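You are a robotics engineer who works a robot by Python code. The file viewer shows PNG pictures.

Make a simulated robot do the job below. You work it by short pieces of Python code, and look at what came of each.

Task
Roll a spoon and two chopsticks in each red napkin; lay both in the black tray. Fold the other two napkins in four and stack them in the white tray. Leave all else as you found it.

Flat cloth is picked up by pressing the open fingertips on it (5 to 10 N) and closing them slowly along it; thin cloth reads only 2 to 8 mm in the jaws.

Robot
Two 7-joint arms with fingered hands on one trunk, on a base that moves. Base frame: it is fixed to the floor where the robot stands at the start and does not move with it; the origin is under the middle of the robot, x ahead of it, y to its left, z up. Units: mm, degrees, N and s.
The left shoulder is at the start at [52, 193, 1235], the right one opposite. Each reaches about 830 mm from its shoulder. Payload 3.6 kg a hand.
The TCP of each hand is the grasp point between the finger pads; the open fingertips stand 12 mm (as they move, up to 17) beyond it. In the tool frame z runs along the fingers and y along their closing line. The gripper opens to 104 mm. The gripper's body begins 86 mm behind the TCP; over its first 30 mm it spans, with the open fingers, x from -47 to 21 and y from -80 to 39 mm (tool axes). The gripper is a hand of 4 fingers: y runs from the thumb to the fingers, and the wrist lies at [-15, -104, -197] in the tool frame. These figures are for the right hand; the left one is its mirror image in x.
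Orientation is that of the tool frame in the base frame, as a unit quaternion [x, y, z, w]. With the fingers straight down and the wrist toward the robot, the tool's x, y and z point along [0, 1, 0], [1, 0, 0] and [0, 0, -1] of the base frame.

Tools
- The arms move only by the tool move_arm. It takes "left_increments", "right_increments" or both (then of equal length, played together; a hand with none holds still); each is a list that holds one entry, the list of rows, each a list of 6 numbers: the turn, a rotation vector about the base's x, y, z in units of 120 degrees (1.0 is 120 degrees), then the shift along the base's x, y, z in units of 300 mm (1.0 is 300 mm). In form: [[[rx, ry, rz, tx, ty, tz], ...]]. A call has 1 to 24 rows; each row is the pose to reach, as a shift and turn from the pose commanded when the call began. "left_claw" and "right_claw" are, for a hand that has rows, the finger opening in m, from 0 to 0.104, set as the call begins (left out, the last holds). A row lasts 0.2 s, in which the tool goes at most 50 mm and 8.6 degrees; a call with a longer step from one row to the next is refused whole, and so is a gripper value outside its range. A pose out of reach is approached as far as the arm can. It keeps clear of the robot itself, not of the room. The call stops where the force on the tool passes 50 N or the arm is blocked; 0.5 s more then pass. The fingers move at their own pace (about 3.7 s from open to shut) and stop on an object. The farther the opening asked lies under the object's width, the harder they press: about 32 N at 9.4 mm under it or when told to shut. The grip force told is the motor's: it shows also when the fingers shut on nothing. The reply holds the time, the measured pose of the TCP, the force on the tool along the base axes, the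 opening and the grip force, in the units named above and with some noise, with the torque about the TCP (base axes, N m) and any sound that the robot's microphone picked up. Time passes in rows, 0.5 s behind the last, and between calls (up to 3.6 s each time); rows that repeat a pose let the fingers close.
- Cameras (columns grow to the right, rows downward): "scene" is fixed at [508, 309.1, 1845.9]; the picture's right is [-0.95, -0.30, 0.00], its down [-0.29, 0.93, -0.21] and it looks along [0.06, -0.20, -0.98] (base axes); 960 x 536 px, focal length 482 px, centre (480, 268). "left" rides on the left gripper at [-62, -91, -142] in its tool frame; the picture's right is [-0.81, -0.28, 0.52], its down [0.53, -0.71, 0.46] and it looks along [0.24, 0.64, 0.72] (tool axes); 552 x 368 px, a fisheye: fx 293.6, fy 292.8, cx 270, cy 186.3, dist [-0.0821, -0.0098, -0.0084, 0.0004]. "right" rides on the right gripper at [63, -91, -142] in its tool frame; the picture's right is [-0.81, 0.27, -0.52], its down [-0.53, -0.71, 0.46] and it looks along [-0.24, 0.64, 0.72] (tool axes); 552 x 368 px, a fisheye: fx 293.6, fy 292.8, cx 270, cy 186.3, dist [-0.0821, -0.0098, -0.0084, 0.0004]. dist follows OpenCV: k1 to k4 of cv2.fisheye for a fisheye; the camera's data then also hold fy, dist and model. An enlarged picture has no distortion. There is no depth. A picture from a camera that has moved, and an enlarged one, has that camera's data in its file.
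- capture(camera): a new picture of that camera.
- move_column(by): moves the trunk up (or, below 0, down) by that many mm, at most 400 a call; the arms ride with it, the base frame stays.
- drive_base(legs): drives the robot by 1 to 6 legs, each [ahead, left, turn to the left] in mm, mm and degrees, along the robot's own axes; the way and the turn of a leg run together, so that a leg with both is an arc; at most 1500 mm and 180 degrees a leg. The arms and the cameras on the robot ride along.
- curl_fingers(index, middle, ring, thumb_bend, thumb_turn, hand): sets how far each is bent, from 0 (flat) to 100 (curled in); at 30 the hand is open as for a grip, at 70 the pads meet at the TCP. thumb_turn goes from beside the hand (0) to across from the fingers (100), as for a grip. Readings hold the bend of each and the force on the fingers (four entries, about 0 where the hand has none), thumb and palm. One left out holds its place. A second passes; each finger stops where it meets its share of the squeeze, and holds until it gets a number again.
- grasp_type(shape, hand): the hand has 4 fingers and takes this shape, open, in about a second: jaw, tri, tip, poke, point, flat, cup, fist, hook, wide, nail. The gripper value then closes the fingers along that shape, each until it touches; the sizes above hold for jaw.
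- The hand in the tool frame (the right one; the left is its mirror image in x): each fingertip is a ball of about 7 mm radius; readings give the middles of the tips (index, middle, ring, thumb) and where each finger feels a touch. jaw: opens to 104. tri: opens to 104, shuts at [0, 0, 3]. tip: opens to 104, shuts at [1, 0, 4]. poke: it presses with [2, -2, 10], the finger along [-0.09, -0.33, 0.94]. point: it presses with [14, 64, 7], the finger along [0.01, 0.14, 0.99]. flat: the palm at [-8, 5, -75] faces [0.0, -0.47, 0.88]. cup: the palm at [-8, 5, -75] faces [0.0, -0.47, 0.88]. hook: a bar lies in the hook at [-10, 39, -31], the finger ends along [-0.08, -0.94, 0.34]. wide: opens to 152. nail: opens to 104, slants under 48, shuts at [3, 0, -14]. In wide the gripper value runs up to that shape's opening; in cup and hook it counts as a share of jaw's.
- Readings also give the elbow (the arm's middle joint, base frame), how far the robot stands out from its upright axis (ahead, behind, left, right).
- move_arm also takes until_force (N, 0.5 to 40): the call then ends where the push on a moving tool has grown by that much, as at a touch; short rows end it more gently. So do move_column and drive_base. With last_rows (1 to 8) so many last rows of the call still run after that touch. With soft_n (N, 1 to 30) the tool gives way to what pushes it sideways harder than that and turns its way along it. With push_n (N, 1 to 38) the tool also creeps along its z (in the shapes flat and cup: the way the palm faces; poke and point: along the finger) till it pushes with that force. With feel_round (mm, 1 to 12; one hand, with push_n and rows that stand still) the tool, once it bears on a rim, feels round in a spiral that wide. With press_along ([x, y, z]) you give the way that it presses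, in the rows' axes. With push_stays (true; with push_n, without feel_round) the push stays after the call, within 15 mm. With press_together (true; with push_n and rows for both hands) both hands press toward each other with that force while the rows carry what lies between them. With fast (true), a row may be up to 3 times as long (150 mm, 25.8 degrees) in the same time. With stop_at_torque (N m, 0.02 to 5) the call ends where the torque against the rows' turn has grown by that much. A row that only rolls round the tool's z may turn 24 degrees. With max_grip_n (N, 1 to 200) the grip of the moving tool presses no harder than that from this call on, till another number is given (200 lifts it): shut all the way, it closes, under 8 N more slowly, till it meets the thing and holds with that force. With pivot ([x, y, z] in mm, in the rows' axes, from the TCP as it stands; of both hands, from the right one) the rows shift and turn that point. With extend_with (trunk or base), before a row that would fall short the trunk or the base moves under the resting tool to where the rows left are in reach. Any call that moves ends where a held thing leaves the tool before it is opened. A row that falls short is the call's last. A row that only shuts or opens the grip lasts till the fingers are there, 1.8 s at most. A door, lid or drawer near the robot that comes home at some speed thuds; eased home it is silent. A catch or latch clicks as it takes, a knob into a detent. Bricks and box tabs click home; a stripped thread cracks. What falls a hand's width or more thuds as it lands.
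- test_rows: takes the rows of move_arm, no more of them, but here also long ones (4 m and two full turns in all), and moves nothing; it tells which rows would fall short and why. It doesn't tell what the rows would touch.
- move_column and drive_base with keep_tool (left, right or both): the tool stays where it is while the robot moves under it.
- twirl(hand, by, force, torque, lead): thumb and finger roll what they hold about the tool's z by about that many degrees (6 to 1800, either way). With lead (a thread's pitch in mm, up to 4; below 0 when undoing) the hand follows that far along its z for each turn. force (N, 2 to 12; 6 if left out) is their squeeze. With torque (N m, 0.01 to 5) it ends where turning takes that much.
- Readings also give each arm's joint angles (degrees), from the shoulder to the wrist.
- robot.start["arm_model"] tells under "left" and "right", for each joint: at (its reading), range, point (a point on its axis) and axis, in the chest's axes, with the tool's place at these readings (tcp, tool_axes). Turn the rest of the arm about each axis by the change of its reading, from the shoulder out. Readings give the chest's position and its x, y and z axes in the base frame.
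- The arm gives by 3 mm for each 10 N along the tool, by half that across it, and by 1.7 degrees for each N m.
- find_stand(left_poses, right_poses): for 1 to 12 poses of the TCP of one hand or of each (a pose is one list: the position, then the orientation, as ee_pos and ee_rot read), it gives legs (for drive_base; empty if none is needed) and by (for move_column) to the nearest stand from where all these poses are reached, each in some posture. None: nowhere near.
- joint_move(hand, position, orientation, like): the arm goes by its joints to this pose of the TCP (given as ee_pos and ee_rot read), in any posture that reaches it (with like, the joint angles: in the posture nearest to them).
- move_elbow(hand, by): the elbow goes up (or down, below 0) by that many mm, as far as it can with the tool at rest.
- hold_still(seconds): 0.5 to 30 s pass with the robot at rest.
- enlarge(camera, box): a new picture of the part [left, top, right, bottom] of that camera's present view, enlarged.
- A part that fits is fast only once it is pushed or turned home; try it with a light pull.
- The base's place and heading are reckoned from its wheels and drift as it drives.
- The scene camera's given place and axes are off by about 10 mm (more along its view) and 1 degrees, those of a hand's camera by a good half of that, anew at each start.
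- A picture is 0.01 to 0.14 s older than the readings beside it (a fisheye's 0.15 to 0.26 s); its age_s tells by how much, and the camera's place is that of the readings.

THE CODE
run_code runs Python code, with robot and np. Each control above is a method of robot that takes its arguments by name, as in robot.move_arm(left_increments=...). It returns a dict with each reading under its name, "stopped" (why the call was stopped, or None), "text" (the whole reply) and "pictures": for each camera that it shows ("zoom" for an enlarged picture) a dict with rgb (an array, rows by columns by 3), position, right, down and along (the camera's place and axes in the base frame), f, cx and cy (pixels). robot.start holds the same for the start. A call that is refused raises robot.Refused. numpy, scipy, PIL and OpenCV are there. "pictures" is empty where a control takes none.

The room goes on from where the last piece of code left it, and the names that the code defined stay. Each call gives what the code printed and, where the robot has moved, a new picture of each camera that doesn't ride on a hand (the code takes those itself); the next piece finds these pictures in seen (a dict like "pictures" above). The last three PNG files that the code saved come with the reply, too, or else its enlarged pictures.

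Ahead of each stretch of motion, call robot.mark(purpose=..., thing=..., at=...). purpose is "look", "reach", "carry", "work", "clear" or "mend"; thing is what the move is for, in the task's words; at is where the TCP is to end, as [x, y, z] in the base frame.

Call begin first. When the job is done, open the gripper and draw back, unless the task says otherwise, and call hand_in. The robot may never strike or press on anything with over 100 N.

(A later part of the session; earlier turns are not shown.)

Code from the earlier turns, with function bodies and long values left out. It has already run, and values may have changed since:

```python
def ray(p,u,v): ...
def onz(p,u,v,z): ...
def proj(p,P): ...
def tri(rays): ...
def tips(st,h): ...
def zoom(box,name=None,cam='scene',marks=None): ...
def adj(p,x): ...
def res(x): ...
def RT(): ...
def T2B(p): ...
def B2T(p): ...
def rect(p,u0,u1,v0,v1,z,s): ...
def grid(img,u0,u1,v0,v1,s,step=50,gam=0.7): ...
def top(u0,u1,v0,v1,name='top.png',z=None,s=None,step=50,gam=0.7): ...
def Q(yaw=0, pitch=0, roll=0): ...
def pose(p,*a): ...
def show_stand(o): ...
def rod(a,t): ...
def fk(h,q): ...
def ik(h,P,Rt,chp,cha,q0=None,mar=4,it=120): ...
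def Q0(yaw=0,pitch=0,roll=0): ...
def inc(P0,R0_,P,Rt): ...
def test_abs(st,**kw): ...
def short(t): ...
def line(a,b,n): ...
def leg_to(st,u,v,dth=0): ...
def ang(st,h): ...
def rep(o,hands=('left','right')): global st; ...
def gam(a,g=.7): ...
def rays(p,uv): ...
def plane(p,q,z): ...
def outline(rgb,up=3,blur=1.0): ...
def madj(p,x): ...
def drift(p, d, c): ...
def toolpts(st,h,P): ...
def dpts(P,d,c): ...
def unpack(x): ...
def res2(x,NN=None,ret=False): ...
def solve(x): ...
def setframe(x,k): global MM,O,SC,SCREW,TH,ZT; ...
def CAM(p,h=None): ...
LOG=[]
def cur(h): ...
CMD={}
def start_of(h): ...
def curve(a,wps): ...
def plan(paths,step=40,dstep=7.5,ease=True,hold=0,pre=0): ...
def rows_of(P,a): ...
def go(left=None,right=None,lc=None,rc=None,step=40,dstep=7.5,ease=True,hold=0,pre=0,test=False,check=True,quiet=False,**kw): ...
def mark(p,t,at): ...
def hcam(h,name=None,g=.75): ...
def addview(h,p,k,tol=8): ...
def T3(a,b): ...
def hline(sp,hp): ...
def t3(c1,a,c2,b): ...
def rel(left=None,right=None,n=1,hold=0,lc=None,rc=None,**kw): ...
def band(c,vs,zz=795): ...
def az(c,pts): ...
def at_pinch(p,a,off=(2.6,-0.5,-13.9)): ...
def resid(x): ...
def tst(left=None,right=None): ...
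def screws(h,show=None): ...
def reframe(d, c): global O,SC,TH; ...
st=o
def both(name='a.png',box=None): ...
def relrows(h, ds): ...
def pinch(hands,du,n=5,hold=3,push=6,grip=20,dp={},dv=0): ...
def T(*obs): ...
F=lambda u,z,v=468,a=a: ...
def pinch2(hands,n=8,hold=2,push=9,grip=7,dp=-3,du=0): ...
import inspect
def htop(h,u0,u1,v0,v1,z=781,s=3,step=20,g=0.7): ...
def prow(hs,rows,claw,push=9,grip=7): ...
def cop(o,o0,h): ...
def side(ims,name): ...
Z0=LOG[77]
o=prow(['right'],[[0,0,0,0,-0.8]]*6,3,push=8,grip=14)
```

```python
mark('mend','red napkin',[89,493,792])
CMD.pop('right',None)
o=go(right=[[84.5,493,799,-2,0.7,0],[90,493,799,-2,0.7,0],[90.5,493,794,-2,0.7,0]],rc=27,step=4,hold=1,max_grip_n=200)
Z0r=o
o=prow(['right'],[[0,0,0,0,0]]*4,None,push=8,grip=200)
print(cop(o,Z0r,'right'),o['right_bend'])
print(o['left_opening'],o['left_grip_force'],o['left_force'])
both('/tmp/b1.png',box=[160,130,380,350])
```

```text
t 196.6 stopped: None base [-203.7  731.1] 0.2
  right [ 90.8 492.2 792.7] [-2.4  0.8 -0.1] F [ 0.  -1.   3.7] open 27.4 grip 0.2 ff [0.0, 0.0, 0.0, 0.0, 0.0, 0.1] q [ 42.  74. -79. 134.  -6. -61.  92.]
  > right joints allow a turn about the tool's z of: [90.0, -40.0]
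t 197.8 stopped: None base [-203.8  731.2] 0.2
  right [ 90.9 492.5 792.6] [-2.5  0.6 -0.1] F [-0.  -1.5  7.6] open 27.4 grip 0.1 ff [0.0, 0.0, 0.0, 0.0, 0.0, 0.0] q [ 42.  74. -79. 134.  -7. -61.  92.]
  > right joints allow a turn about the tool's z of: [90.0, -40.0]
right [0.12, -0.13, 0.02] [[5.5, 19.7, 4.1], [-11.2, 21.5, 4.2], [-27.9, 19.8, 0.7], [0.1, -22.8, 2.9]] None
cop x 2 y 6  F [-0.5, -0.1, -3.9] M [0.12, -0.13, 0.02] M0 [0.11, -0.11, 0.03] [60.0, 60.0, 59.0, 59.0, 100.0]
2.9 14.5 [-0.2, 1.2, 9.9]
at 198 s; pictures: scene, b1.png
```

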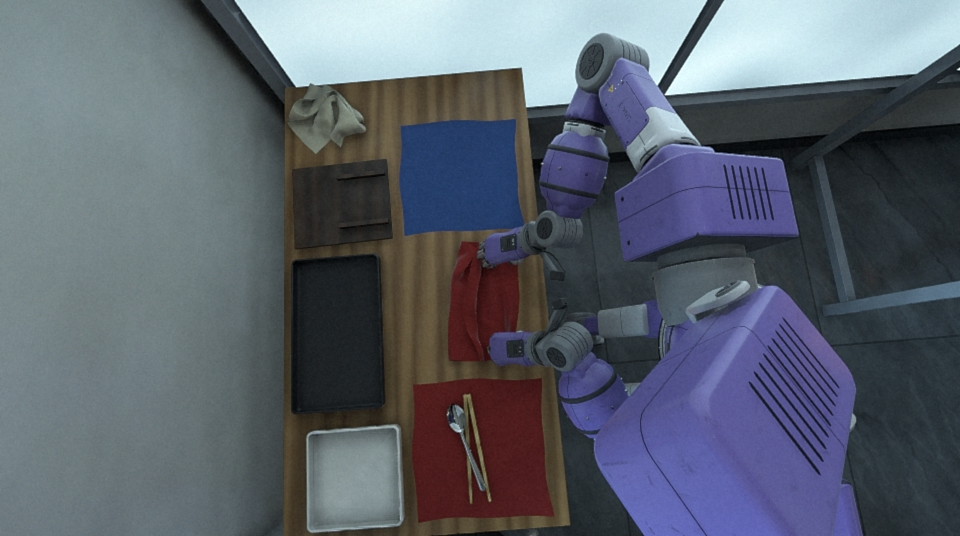

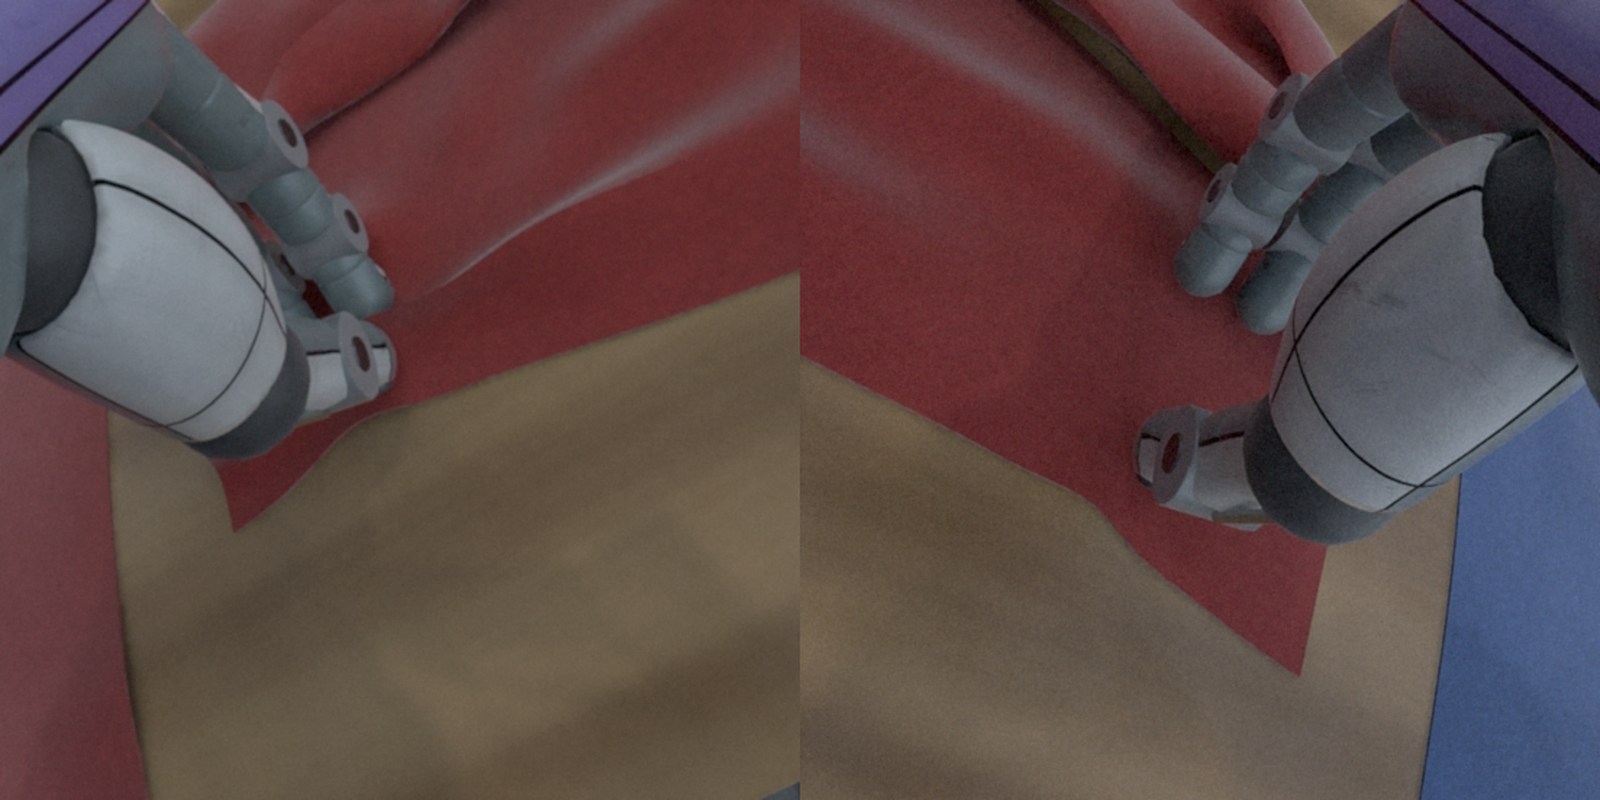

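```python
mark('work','red napkin',[90,493,792])
print(cop(o,Z0,'right'))
o=prow(['right'],[[0,0,0,0,-0.2]]*8,0,push=8,grip=14)
print(cop(o,Z0,'right'),o['right_bend'])
both('/tmp/b1.png',box=[160,130,380,350])
```

```text
cop x 12 y 12  F [-1.4, 0.4, -7.6] M [0.12, -0.13, 0.02] M0 [0.02, -0.06, 0.02]
t 199.9 stopped: None base [-203.8  731.2] 0.2
  right [ 90.7 492.3 792.8] [-2.4  0.6 -0.3] F [-1.  -0.   5.9] open 0.0 grip 13.9 ff [0.0, 0.0, 0.0, 0.0, 0.1, 0.0] q [ 41.  74. -79. 134.  -7. -61.  92.]
  > right joints allow a turn about the tool's z of: [90.0, -40.0]
right [0.02, 0.03, 0.02] [[10.1, 2.5, 3.1], [-11.0, 1.7, 4.5], [-27.5, -0.7, 0.4], [1.4, -7.6, 4.2]] None
cop x 5 y -13  F [0.0, -0.6, -5.9] M [0.02, 0.03, 0.02] M0 [0.02, -0.06, 0.02] [70.0, 71.0, 72.0, 70.0, 100.0]
at 200 s; pictures: scene, b1.png
```

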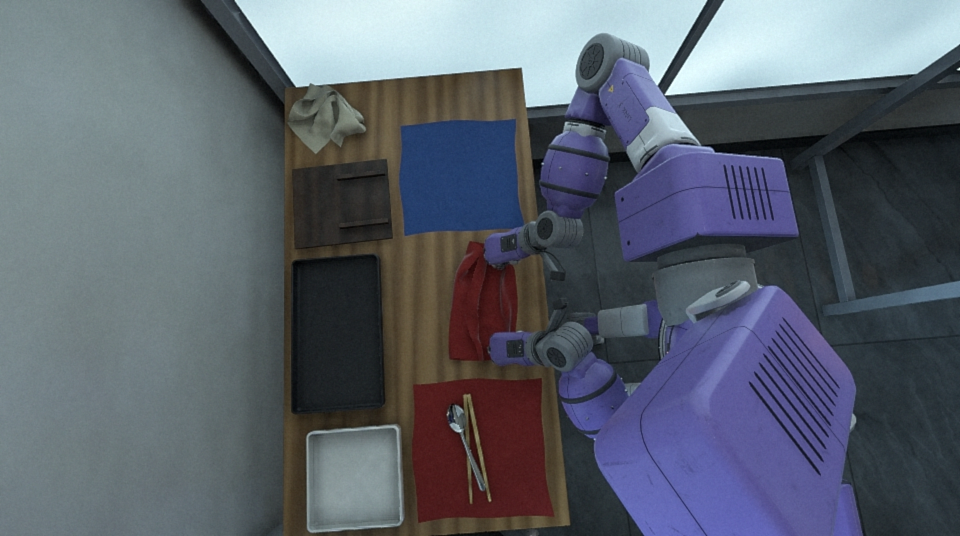

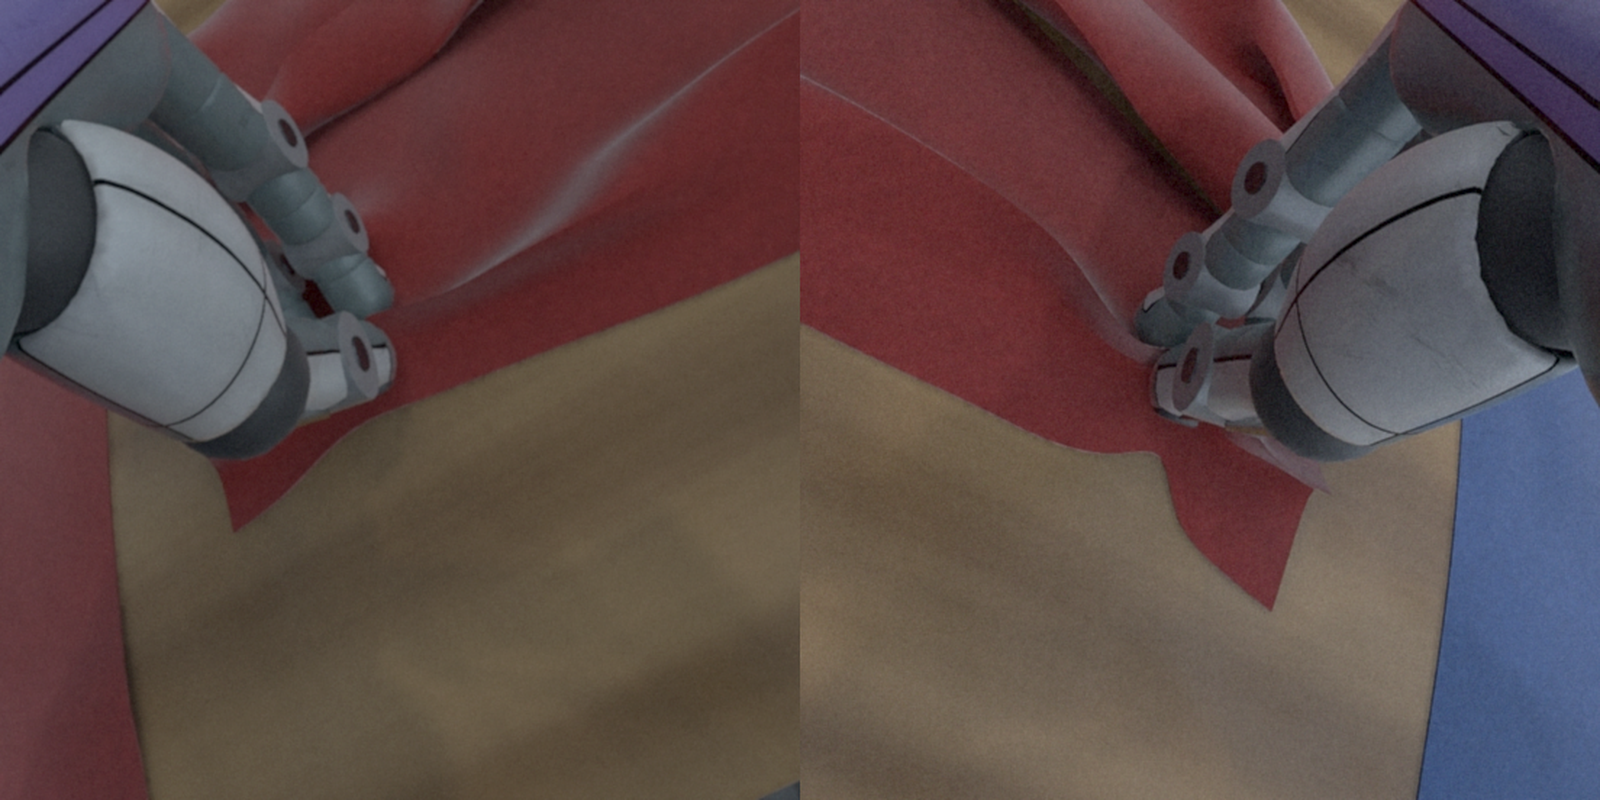

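```python
CMD.clear()
mark('work','red napkin',[104,585,822])
o=go(left=[[99,677.5,808,-2,1,0],[108,677,822,-2,1,0]],right=[[94,492.5,808,-2,1,0],[103,493,822,-2,1,0]],step=8,hold=1,max_grip_n=16)
both('/tmp/b0.png')
top(0,400,400,780,'/tmp/t0.png')
```

```text
t 201.5 stopped: None base [-203.8  731.2] 0.2
  left [106.9 677.6 817.2] [-2.1  1.4  0.1] F [ 0.1 -0.1 -0.2] open 0.7 grip 15.9 ff [0.0, 0.1, 0.1, 0.0, 0.0, 0.0] q [ 26.   8. -61. 119. -23. -95.  54.]
  right [102.5 492.6 819.8] [-1.8  1.  -0.3] F [-0.7  0.3  0. ] open 0.0 grip 16.3 ff [0.0, 0.1, 0.1, 0.0, 0.1, 0.0] q [ 44.  76. -77. 138.   0. -62.  88.]
  > left joints allow a turn about the tool's z of: [270.0, -30.0]
  > right joints allow a turn about the tool's z of: [60.0, -40.0]
at 202 s; pictures: scene, b0.png, t0.png
```

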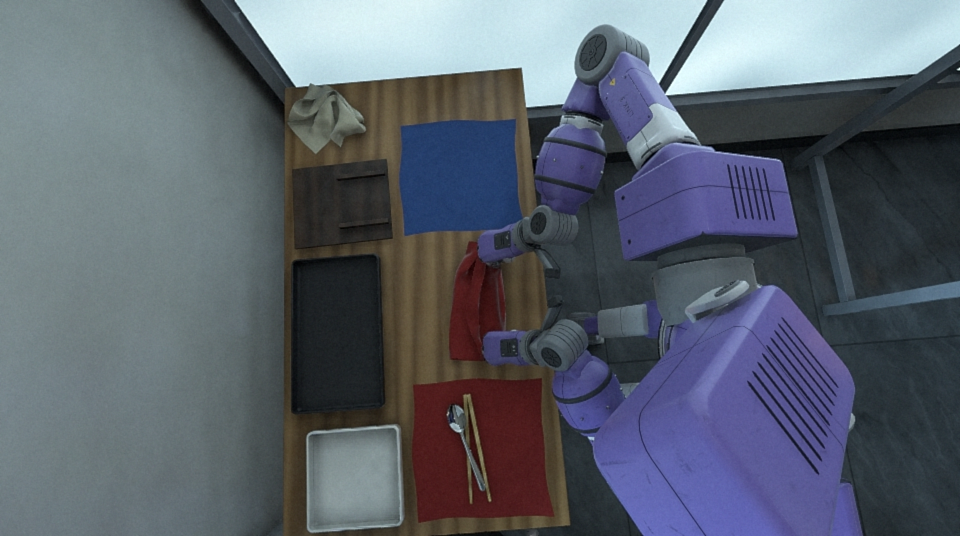

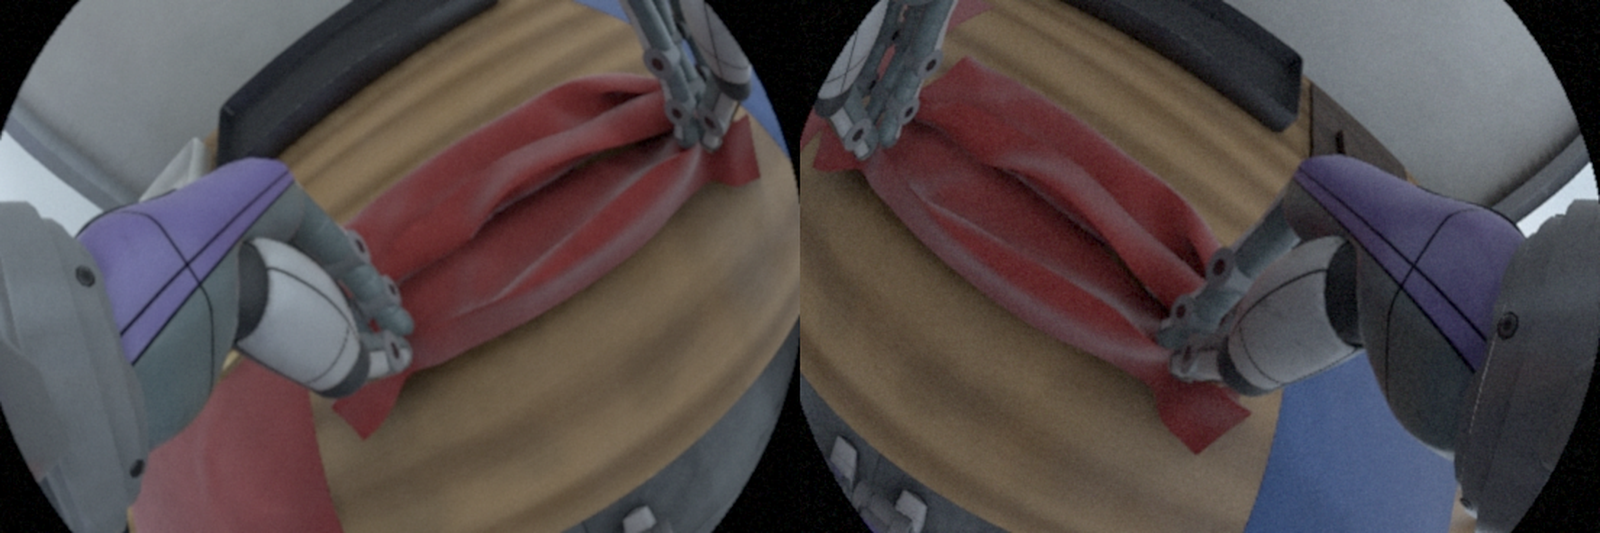

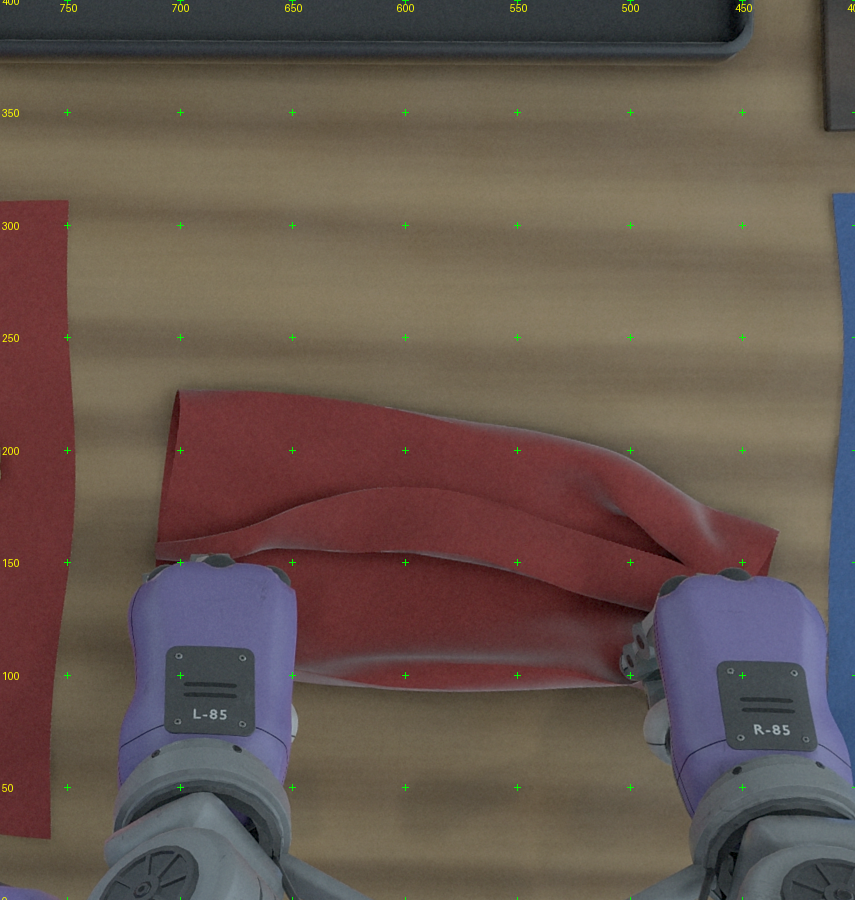

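```python
CMD.clear()
mark('work','red napkin',[255,585,799])
o=go(left=[[135,677,828,-2,5,0],[185,677,829,-2,11,0],[225,677,818,-2,16,0]],
     right=[[130,493,829,-2,5,0],[176,493,831,-2,11,0],[215,493,821,-2,16,0]],step=9,hold=1,test=True)
both('/tmp/b0.png')
top(0,400,400,780,'/tmp/t0.png')
```

```text
16 rows: every row is in reach
at 202 s; pictures: scene, b0.png, t0.png
```

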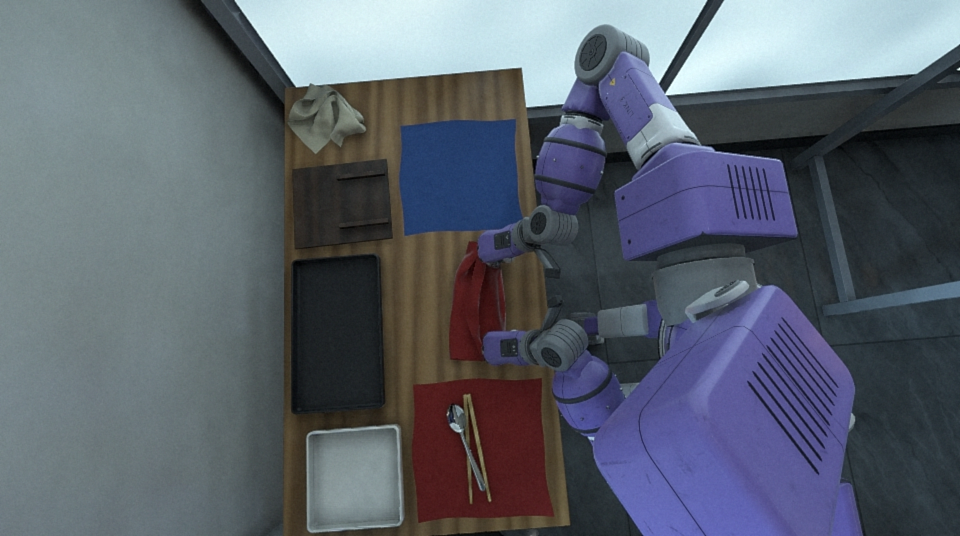

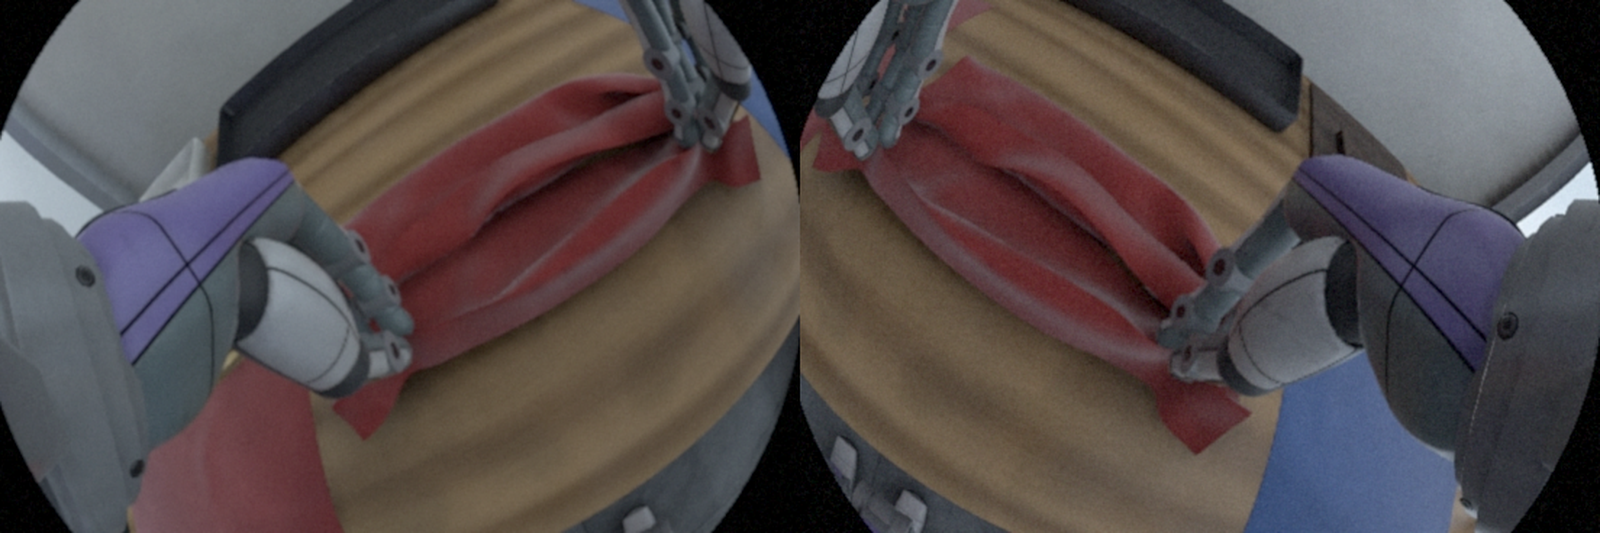

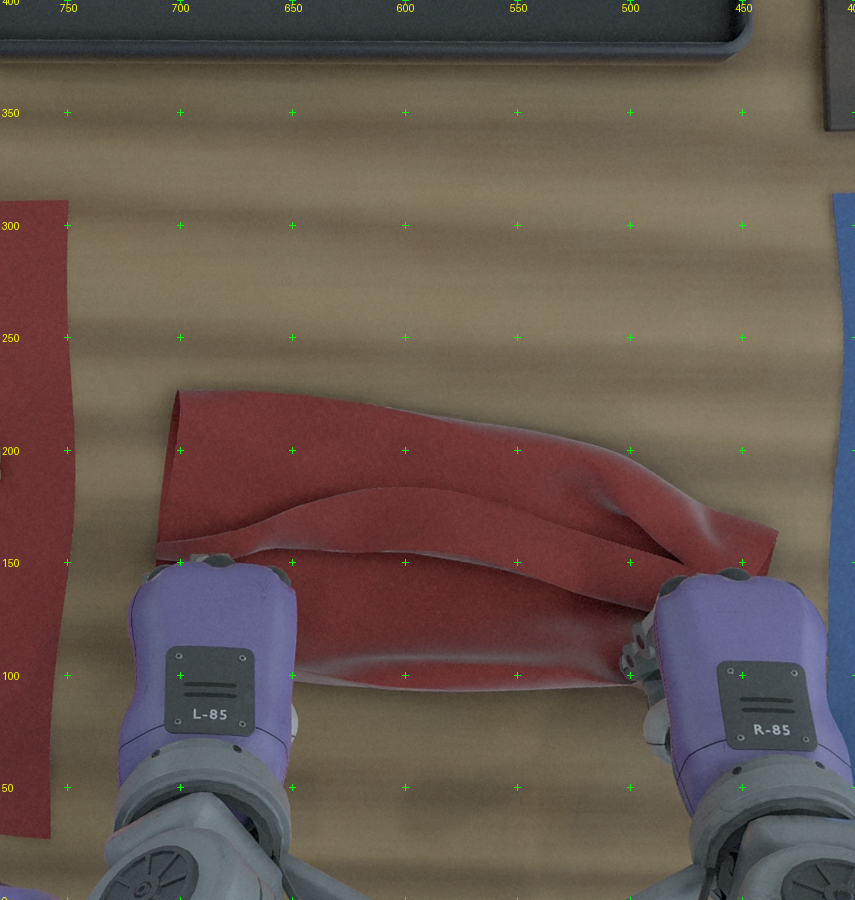

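```python
o=go(left=[[135,677,828,-2,5,0],[185,677,829,-2,11,0],[225,677,818,-2,16,0]],
     right=[[130,493,829,-2,5,0],[176,493,831,-2,11,0],[215,493,821,-2,16,0]],step=9,hold=0)
both('/tmp/b0.png')
top(0,400,400,780,'/tmp/t0.png')
```

```text
t 205.3 stopped: None base [-203.8  731.2] 0.2
  left [224.4 677.2 817.8] [-2.3 15.7  0.2] F [0.1 0.1 0.2] open 0.7 grip 15.8 ff [0.0, 0.1, 0.0, 0.0, 0.0, 0.0] q [ 46.  -0. -47.  94.   2. -96.  45.]
  right [214.9 493.3 820.9] [-1.9 15.7  0.4] F [-0.6  0.3 -0.1] open 0.0 grip 16.3 ff [0.0, 0.1, 0.0, 0.0, 0.0, 0.0] q [ 65.  62. -72. 113.  43. -65.  59.]
  > left joints allow a turn about the tool's z of: [130.0, -50.0]
  > right joints allow a turn about the tool's z of: [130.0, -200.0]
at 205 s; pictures: scene, b0.png, t0.png
```

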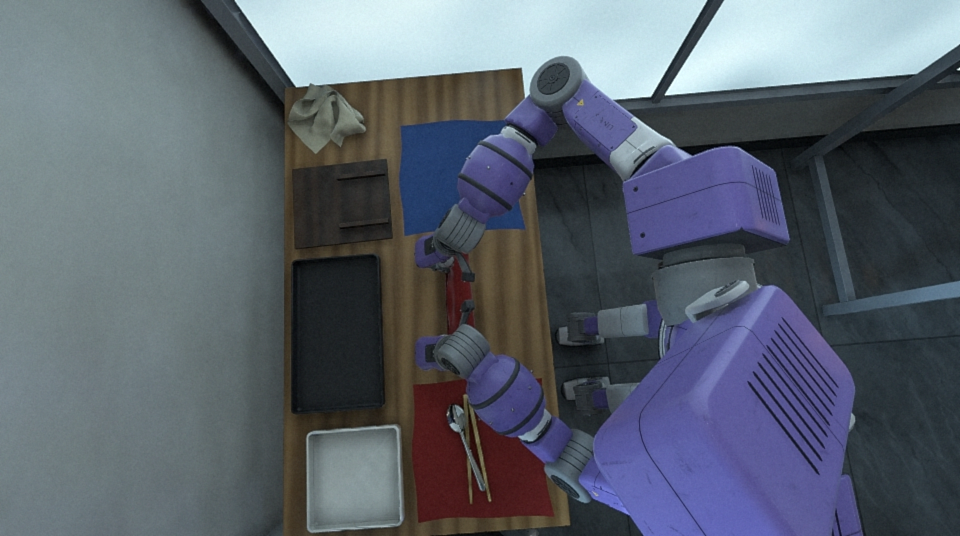

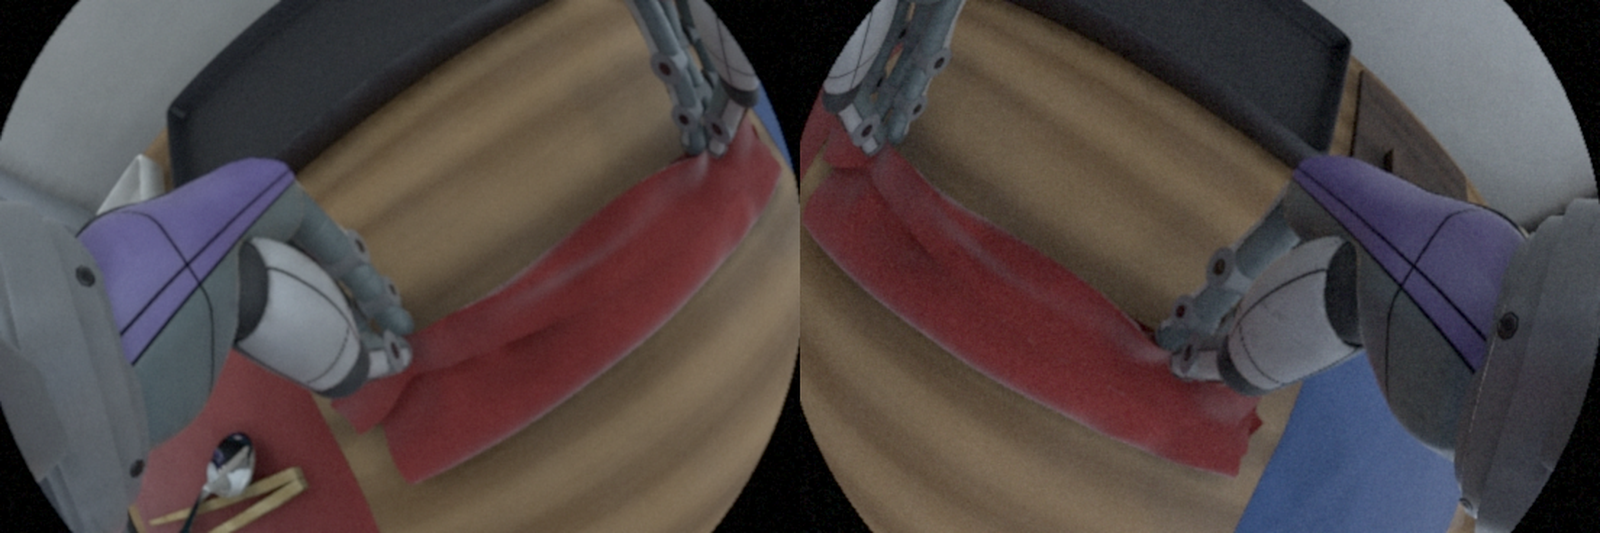

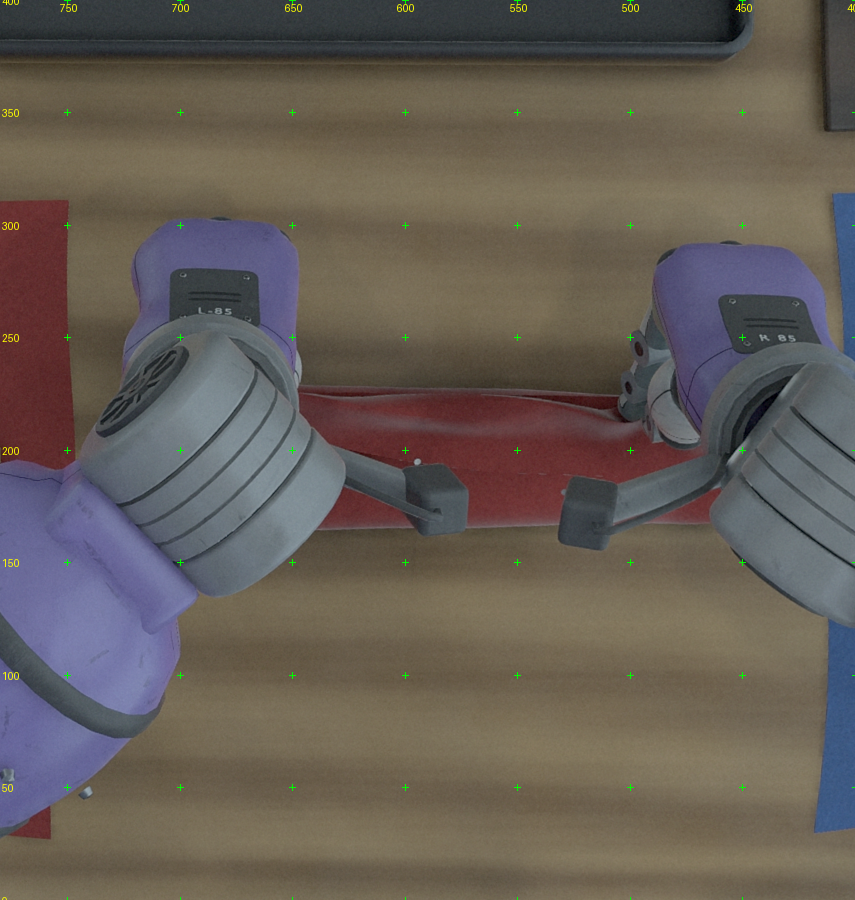

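```python
o=go(left=[[250,677,808,-2,19,0],[272,677,799,-2,20,0]],
     right=[[243,493,811,-2,19,0],[266,493,800,-2,20,0]],step=8,hold=0)
both('/tmp/b0.png')
top(100,400,400,780,'/tmp/t0.png')
side([htop('left',140,320,540,740,s=4),htop('right',140,320,420,620,s=4)],'/tmp/h.png')
```

```text
t 207.7 stopped: None base [-203.8  731.2] 0.2
  left [271.9 676.8 799. ] [-2.  20.1  0. ] F [0.3 0.2 0.3] open 0.7 grip 16.5 ff [0.0, 0.1, 0.0, 0.0, 0.1, 0.0] q [ 57.  -1. -49.  77.  14. -89.  46.]
  right [266.1 493.3 799.4] [-1.9 20.2  0.4] F [-1.  -0.   0.4] open 0.0 grip 16.0 ff [0.1, 0.1, 0.0, 0.1, 0.0, 0.1] q [ 69.  52. -71.  95.  51. -65.  48.]
  > left joints allow a turn about the tool's z of: [90.0, -60.0]
  > right joints allow a turn about the tool's z of: [120.0, -100.0]
at 208 s; pictures: scene, b0.png, t0.png, h.png
```

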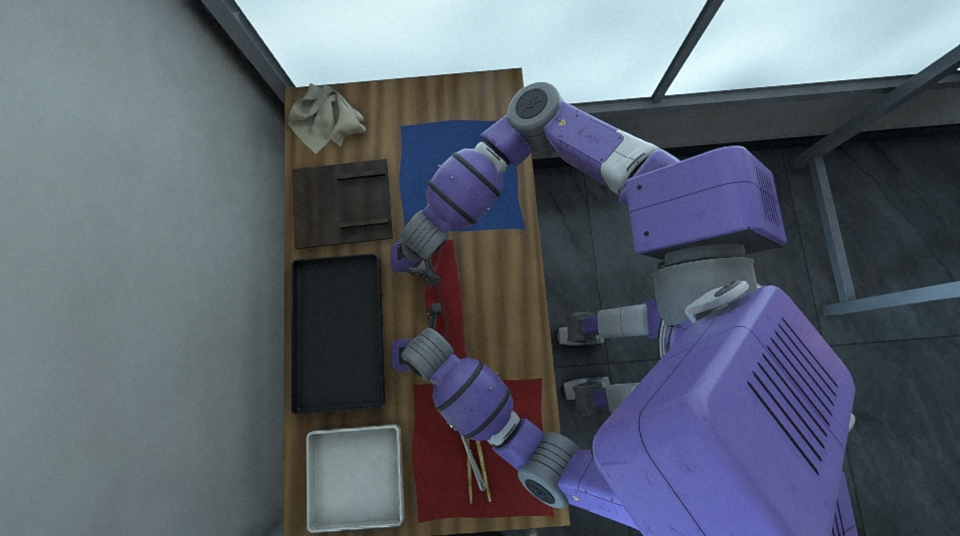

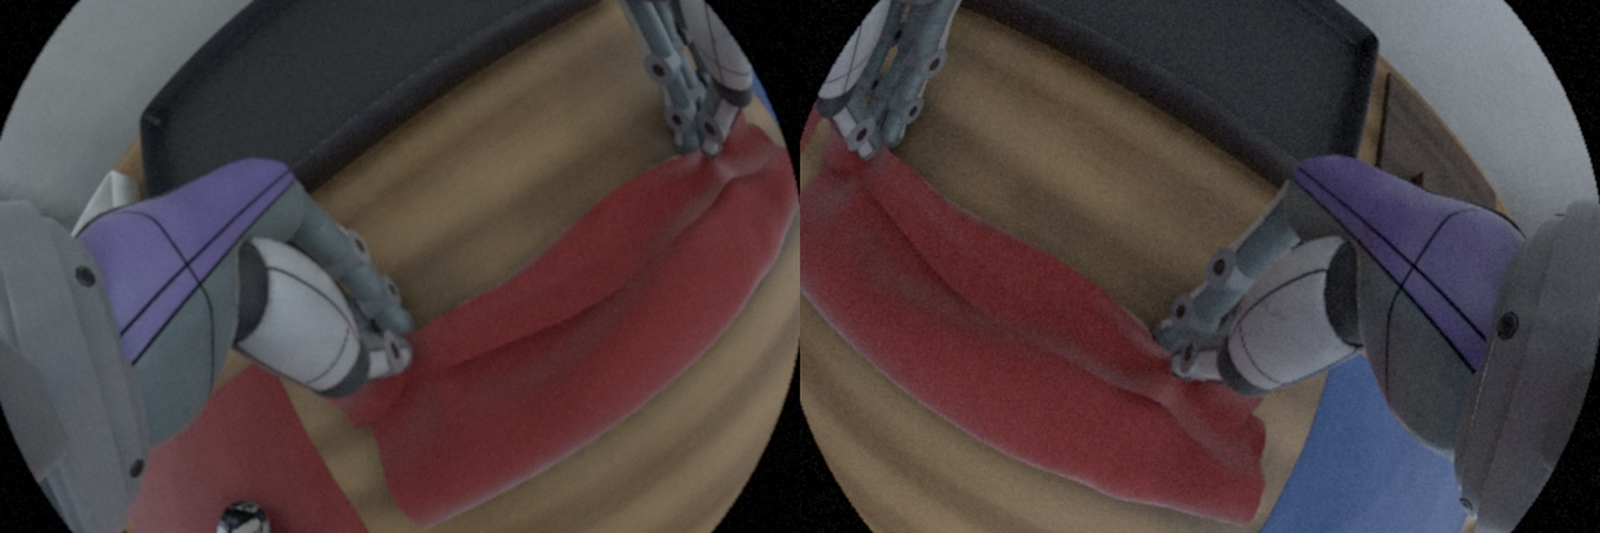

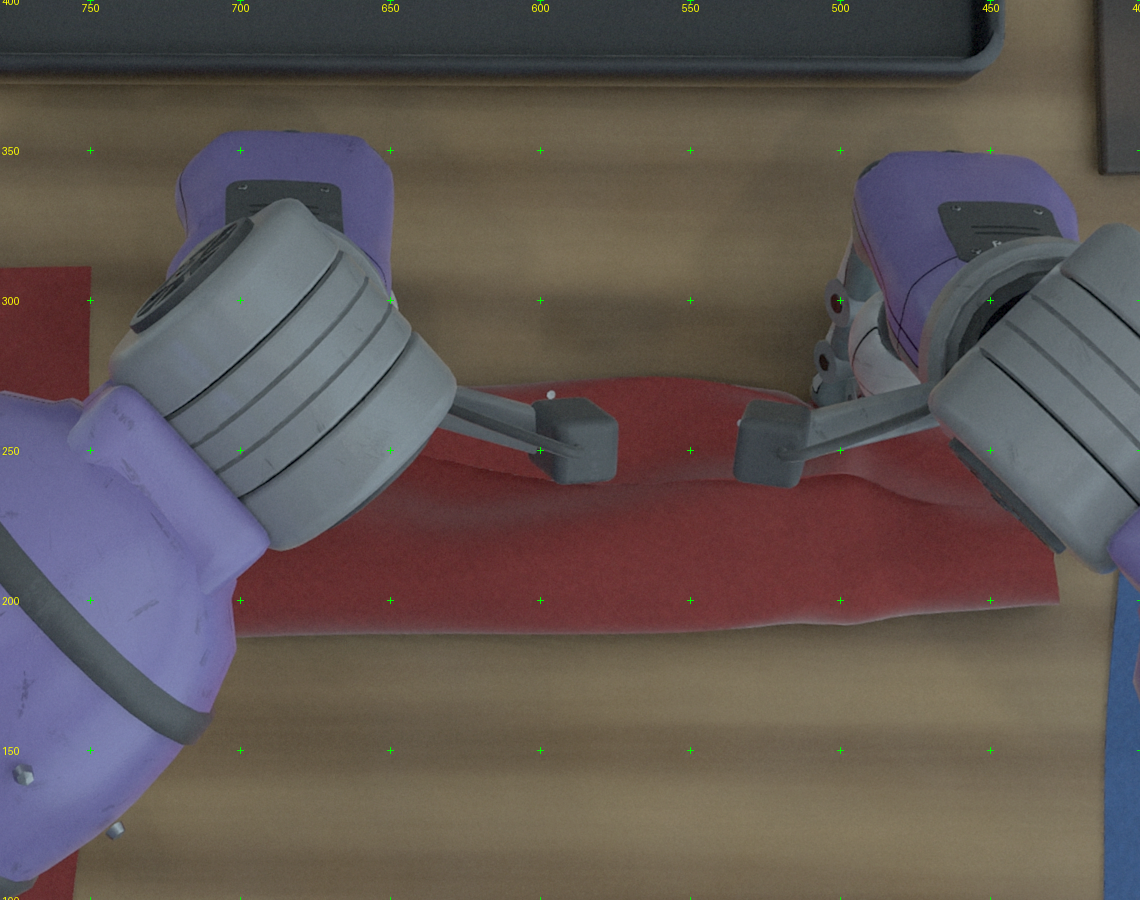

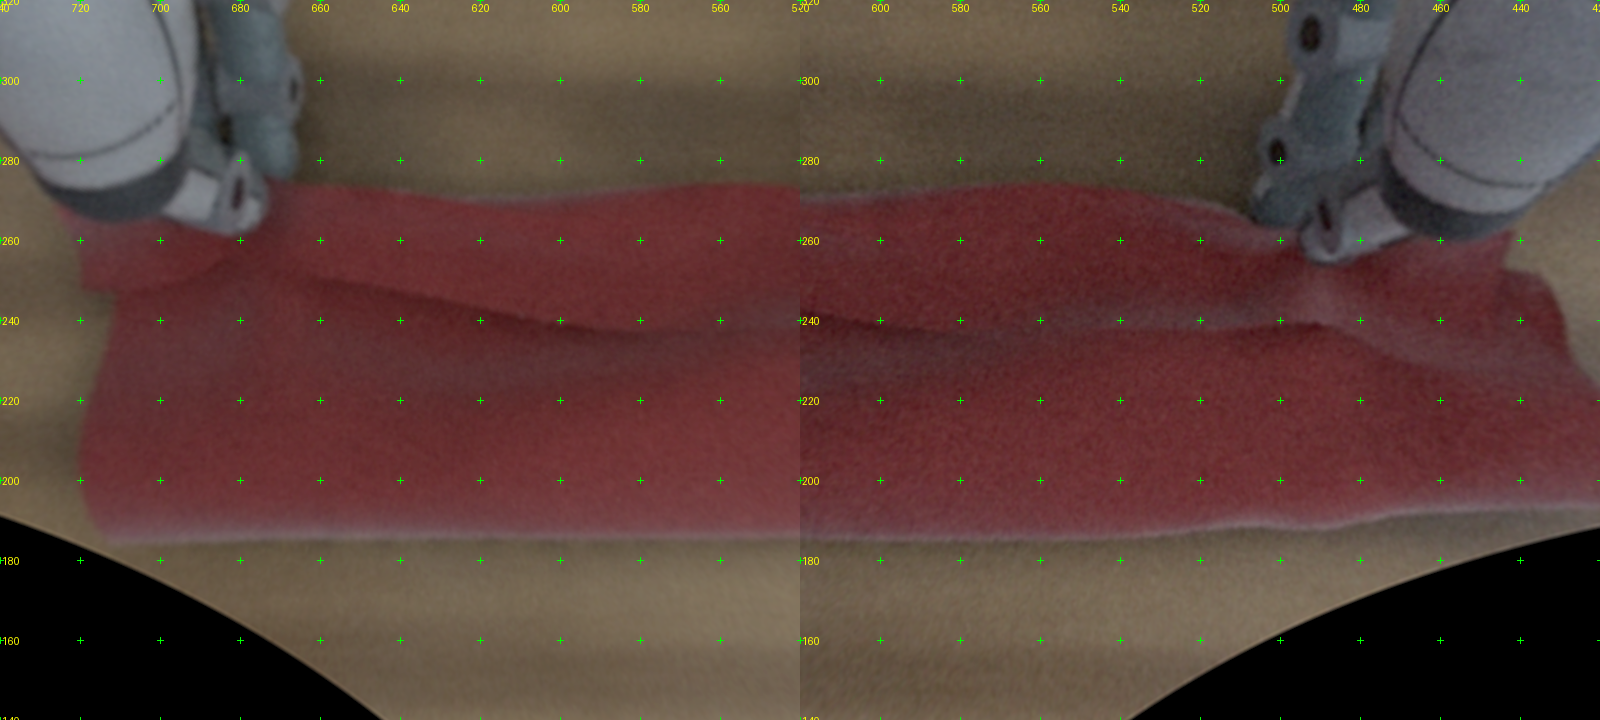

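```python
mark('clear','red napkin',[280,585,840])
o=go(left=[[275,677,800,-2,19,0],[284,677,812,-2,16,0],[286,680,842,-2,10,0]],right=[[269,493,801,-2,19,0],[278,493,813,-2,16,0],[280,493,842,-2,10,0]],lc=27,rc=40,step=10,pre=3)
both('/tmp/b0.png')
side([htop('left',140,320,540,740,s=4),htop('right',140,320,420,620,s=4)],'/tmp/h.png')
```

```text
t 210.8 stopped: None base [-203.8  731.2] 0.2
  left [285.6 679.8 842. ] [-1.9 10.1 -0. ] F [-0.1  0.   0. ] open 28.1 grip 0.0 ff [0.0, 0.0, 0.0, 0.1, 0.0, 0.0] q [ 56.   2. -50.  88.   8. -91.  48.]
  right [280.3 493.2 841.2] [-2.  10.1  0.1] F [-0.8 -0.1 -0.3] open 38.9 grip 0.1 ff [0.0, 0.0, 0.1, 0.1, 0.0, 0.0] q [ 69.  57. -69. 105.  42. -64.  55.]
  > left joints allow a turn about the tool's z of: [110.0, -80.0]
  > right joints allow a turn about the tool's z of: [160.0, -140.0]
at 211 s; pictures: scene, b0.png, h.png
```

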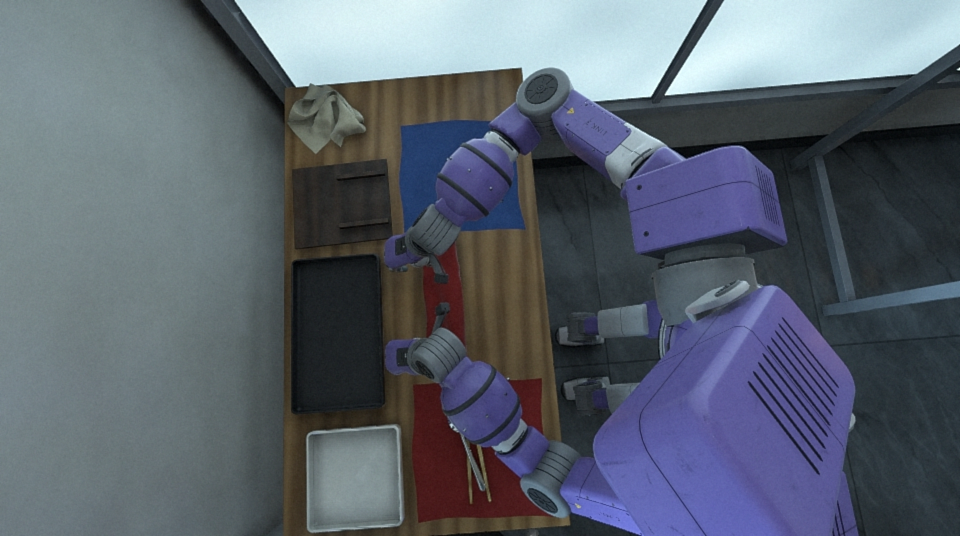

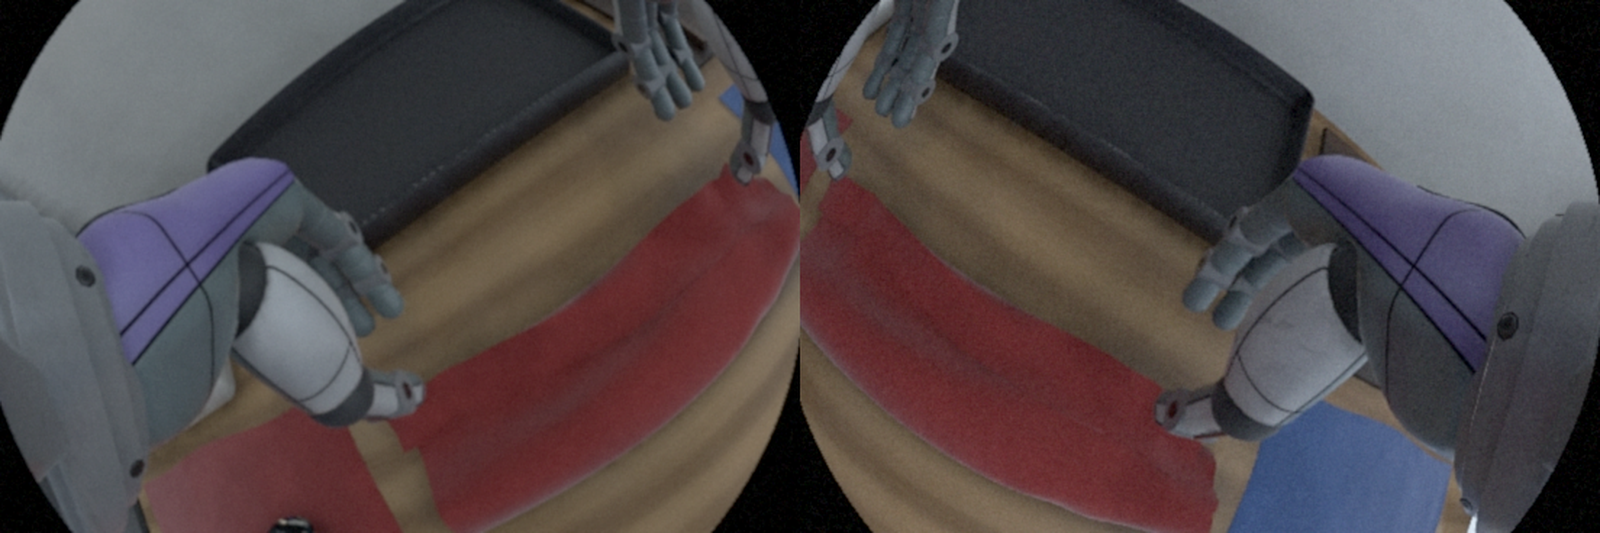

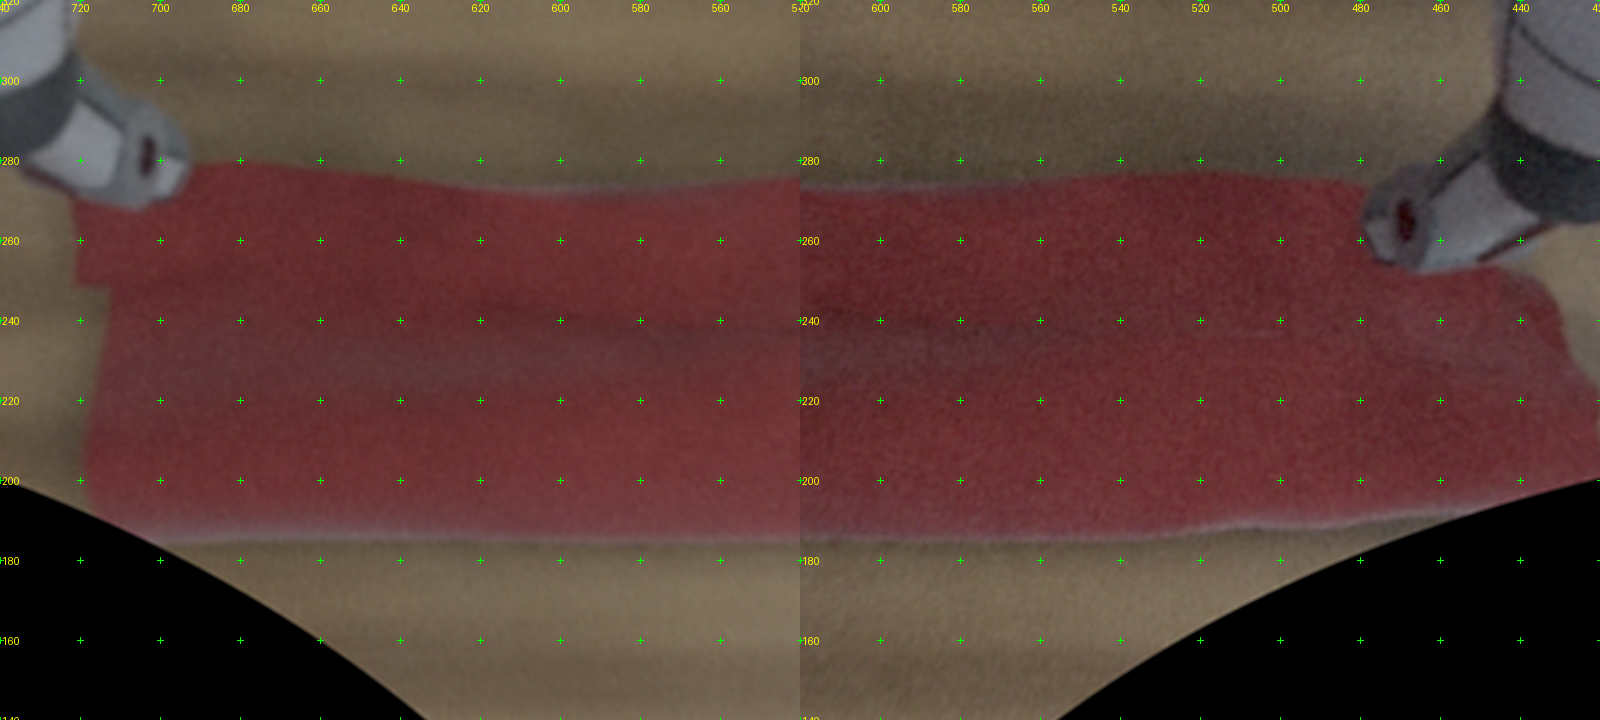

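```python
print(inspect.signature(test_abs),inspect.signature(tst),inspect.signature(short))
for p in [[450,617,800,0,0,0],[470,617,800,0,0,0],[490,617,800,0,0,0],[490,617,800,0,-5,0],[500,617,800,0,-5,0],[500,617,800,0,-10,0],[440,617,880,0,0,0]]:
    print(p,end=' '); go(right=[p],test=True,step=45)
print(st['stands out'],st['trunk travel left (down, up)'])
top(330,620,420,820,'/tmp/t0.png',z=783)
```

```text
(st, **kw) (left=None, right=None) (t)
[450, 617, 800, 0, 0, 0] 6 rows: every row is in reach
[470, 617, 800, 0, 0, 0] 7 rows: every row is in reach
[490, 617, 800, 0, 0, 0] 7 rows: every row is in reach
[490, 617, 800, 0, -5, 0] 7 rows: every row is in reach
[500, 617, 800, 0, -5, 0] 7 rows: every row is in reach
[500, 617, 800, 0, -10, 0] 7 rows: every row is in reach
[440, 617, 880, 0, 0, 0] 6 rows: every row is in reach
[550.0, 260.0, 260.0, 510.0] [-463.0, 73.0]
at 211 s; pictures: scene, t0.png
```

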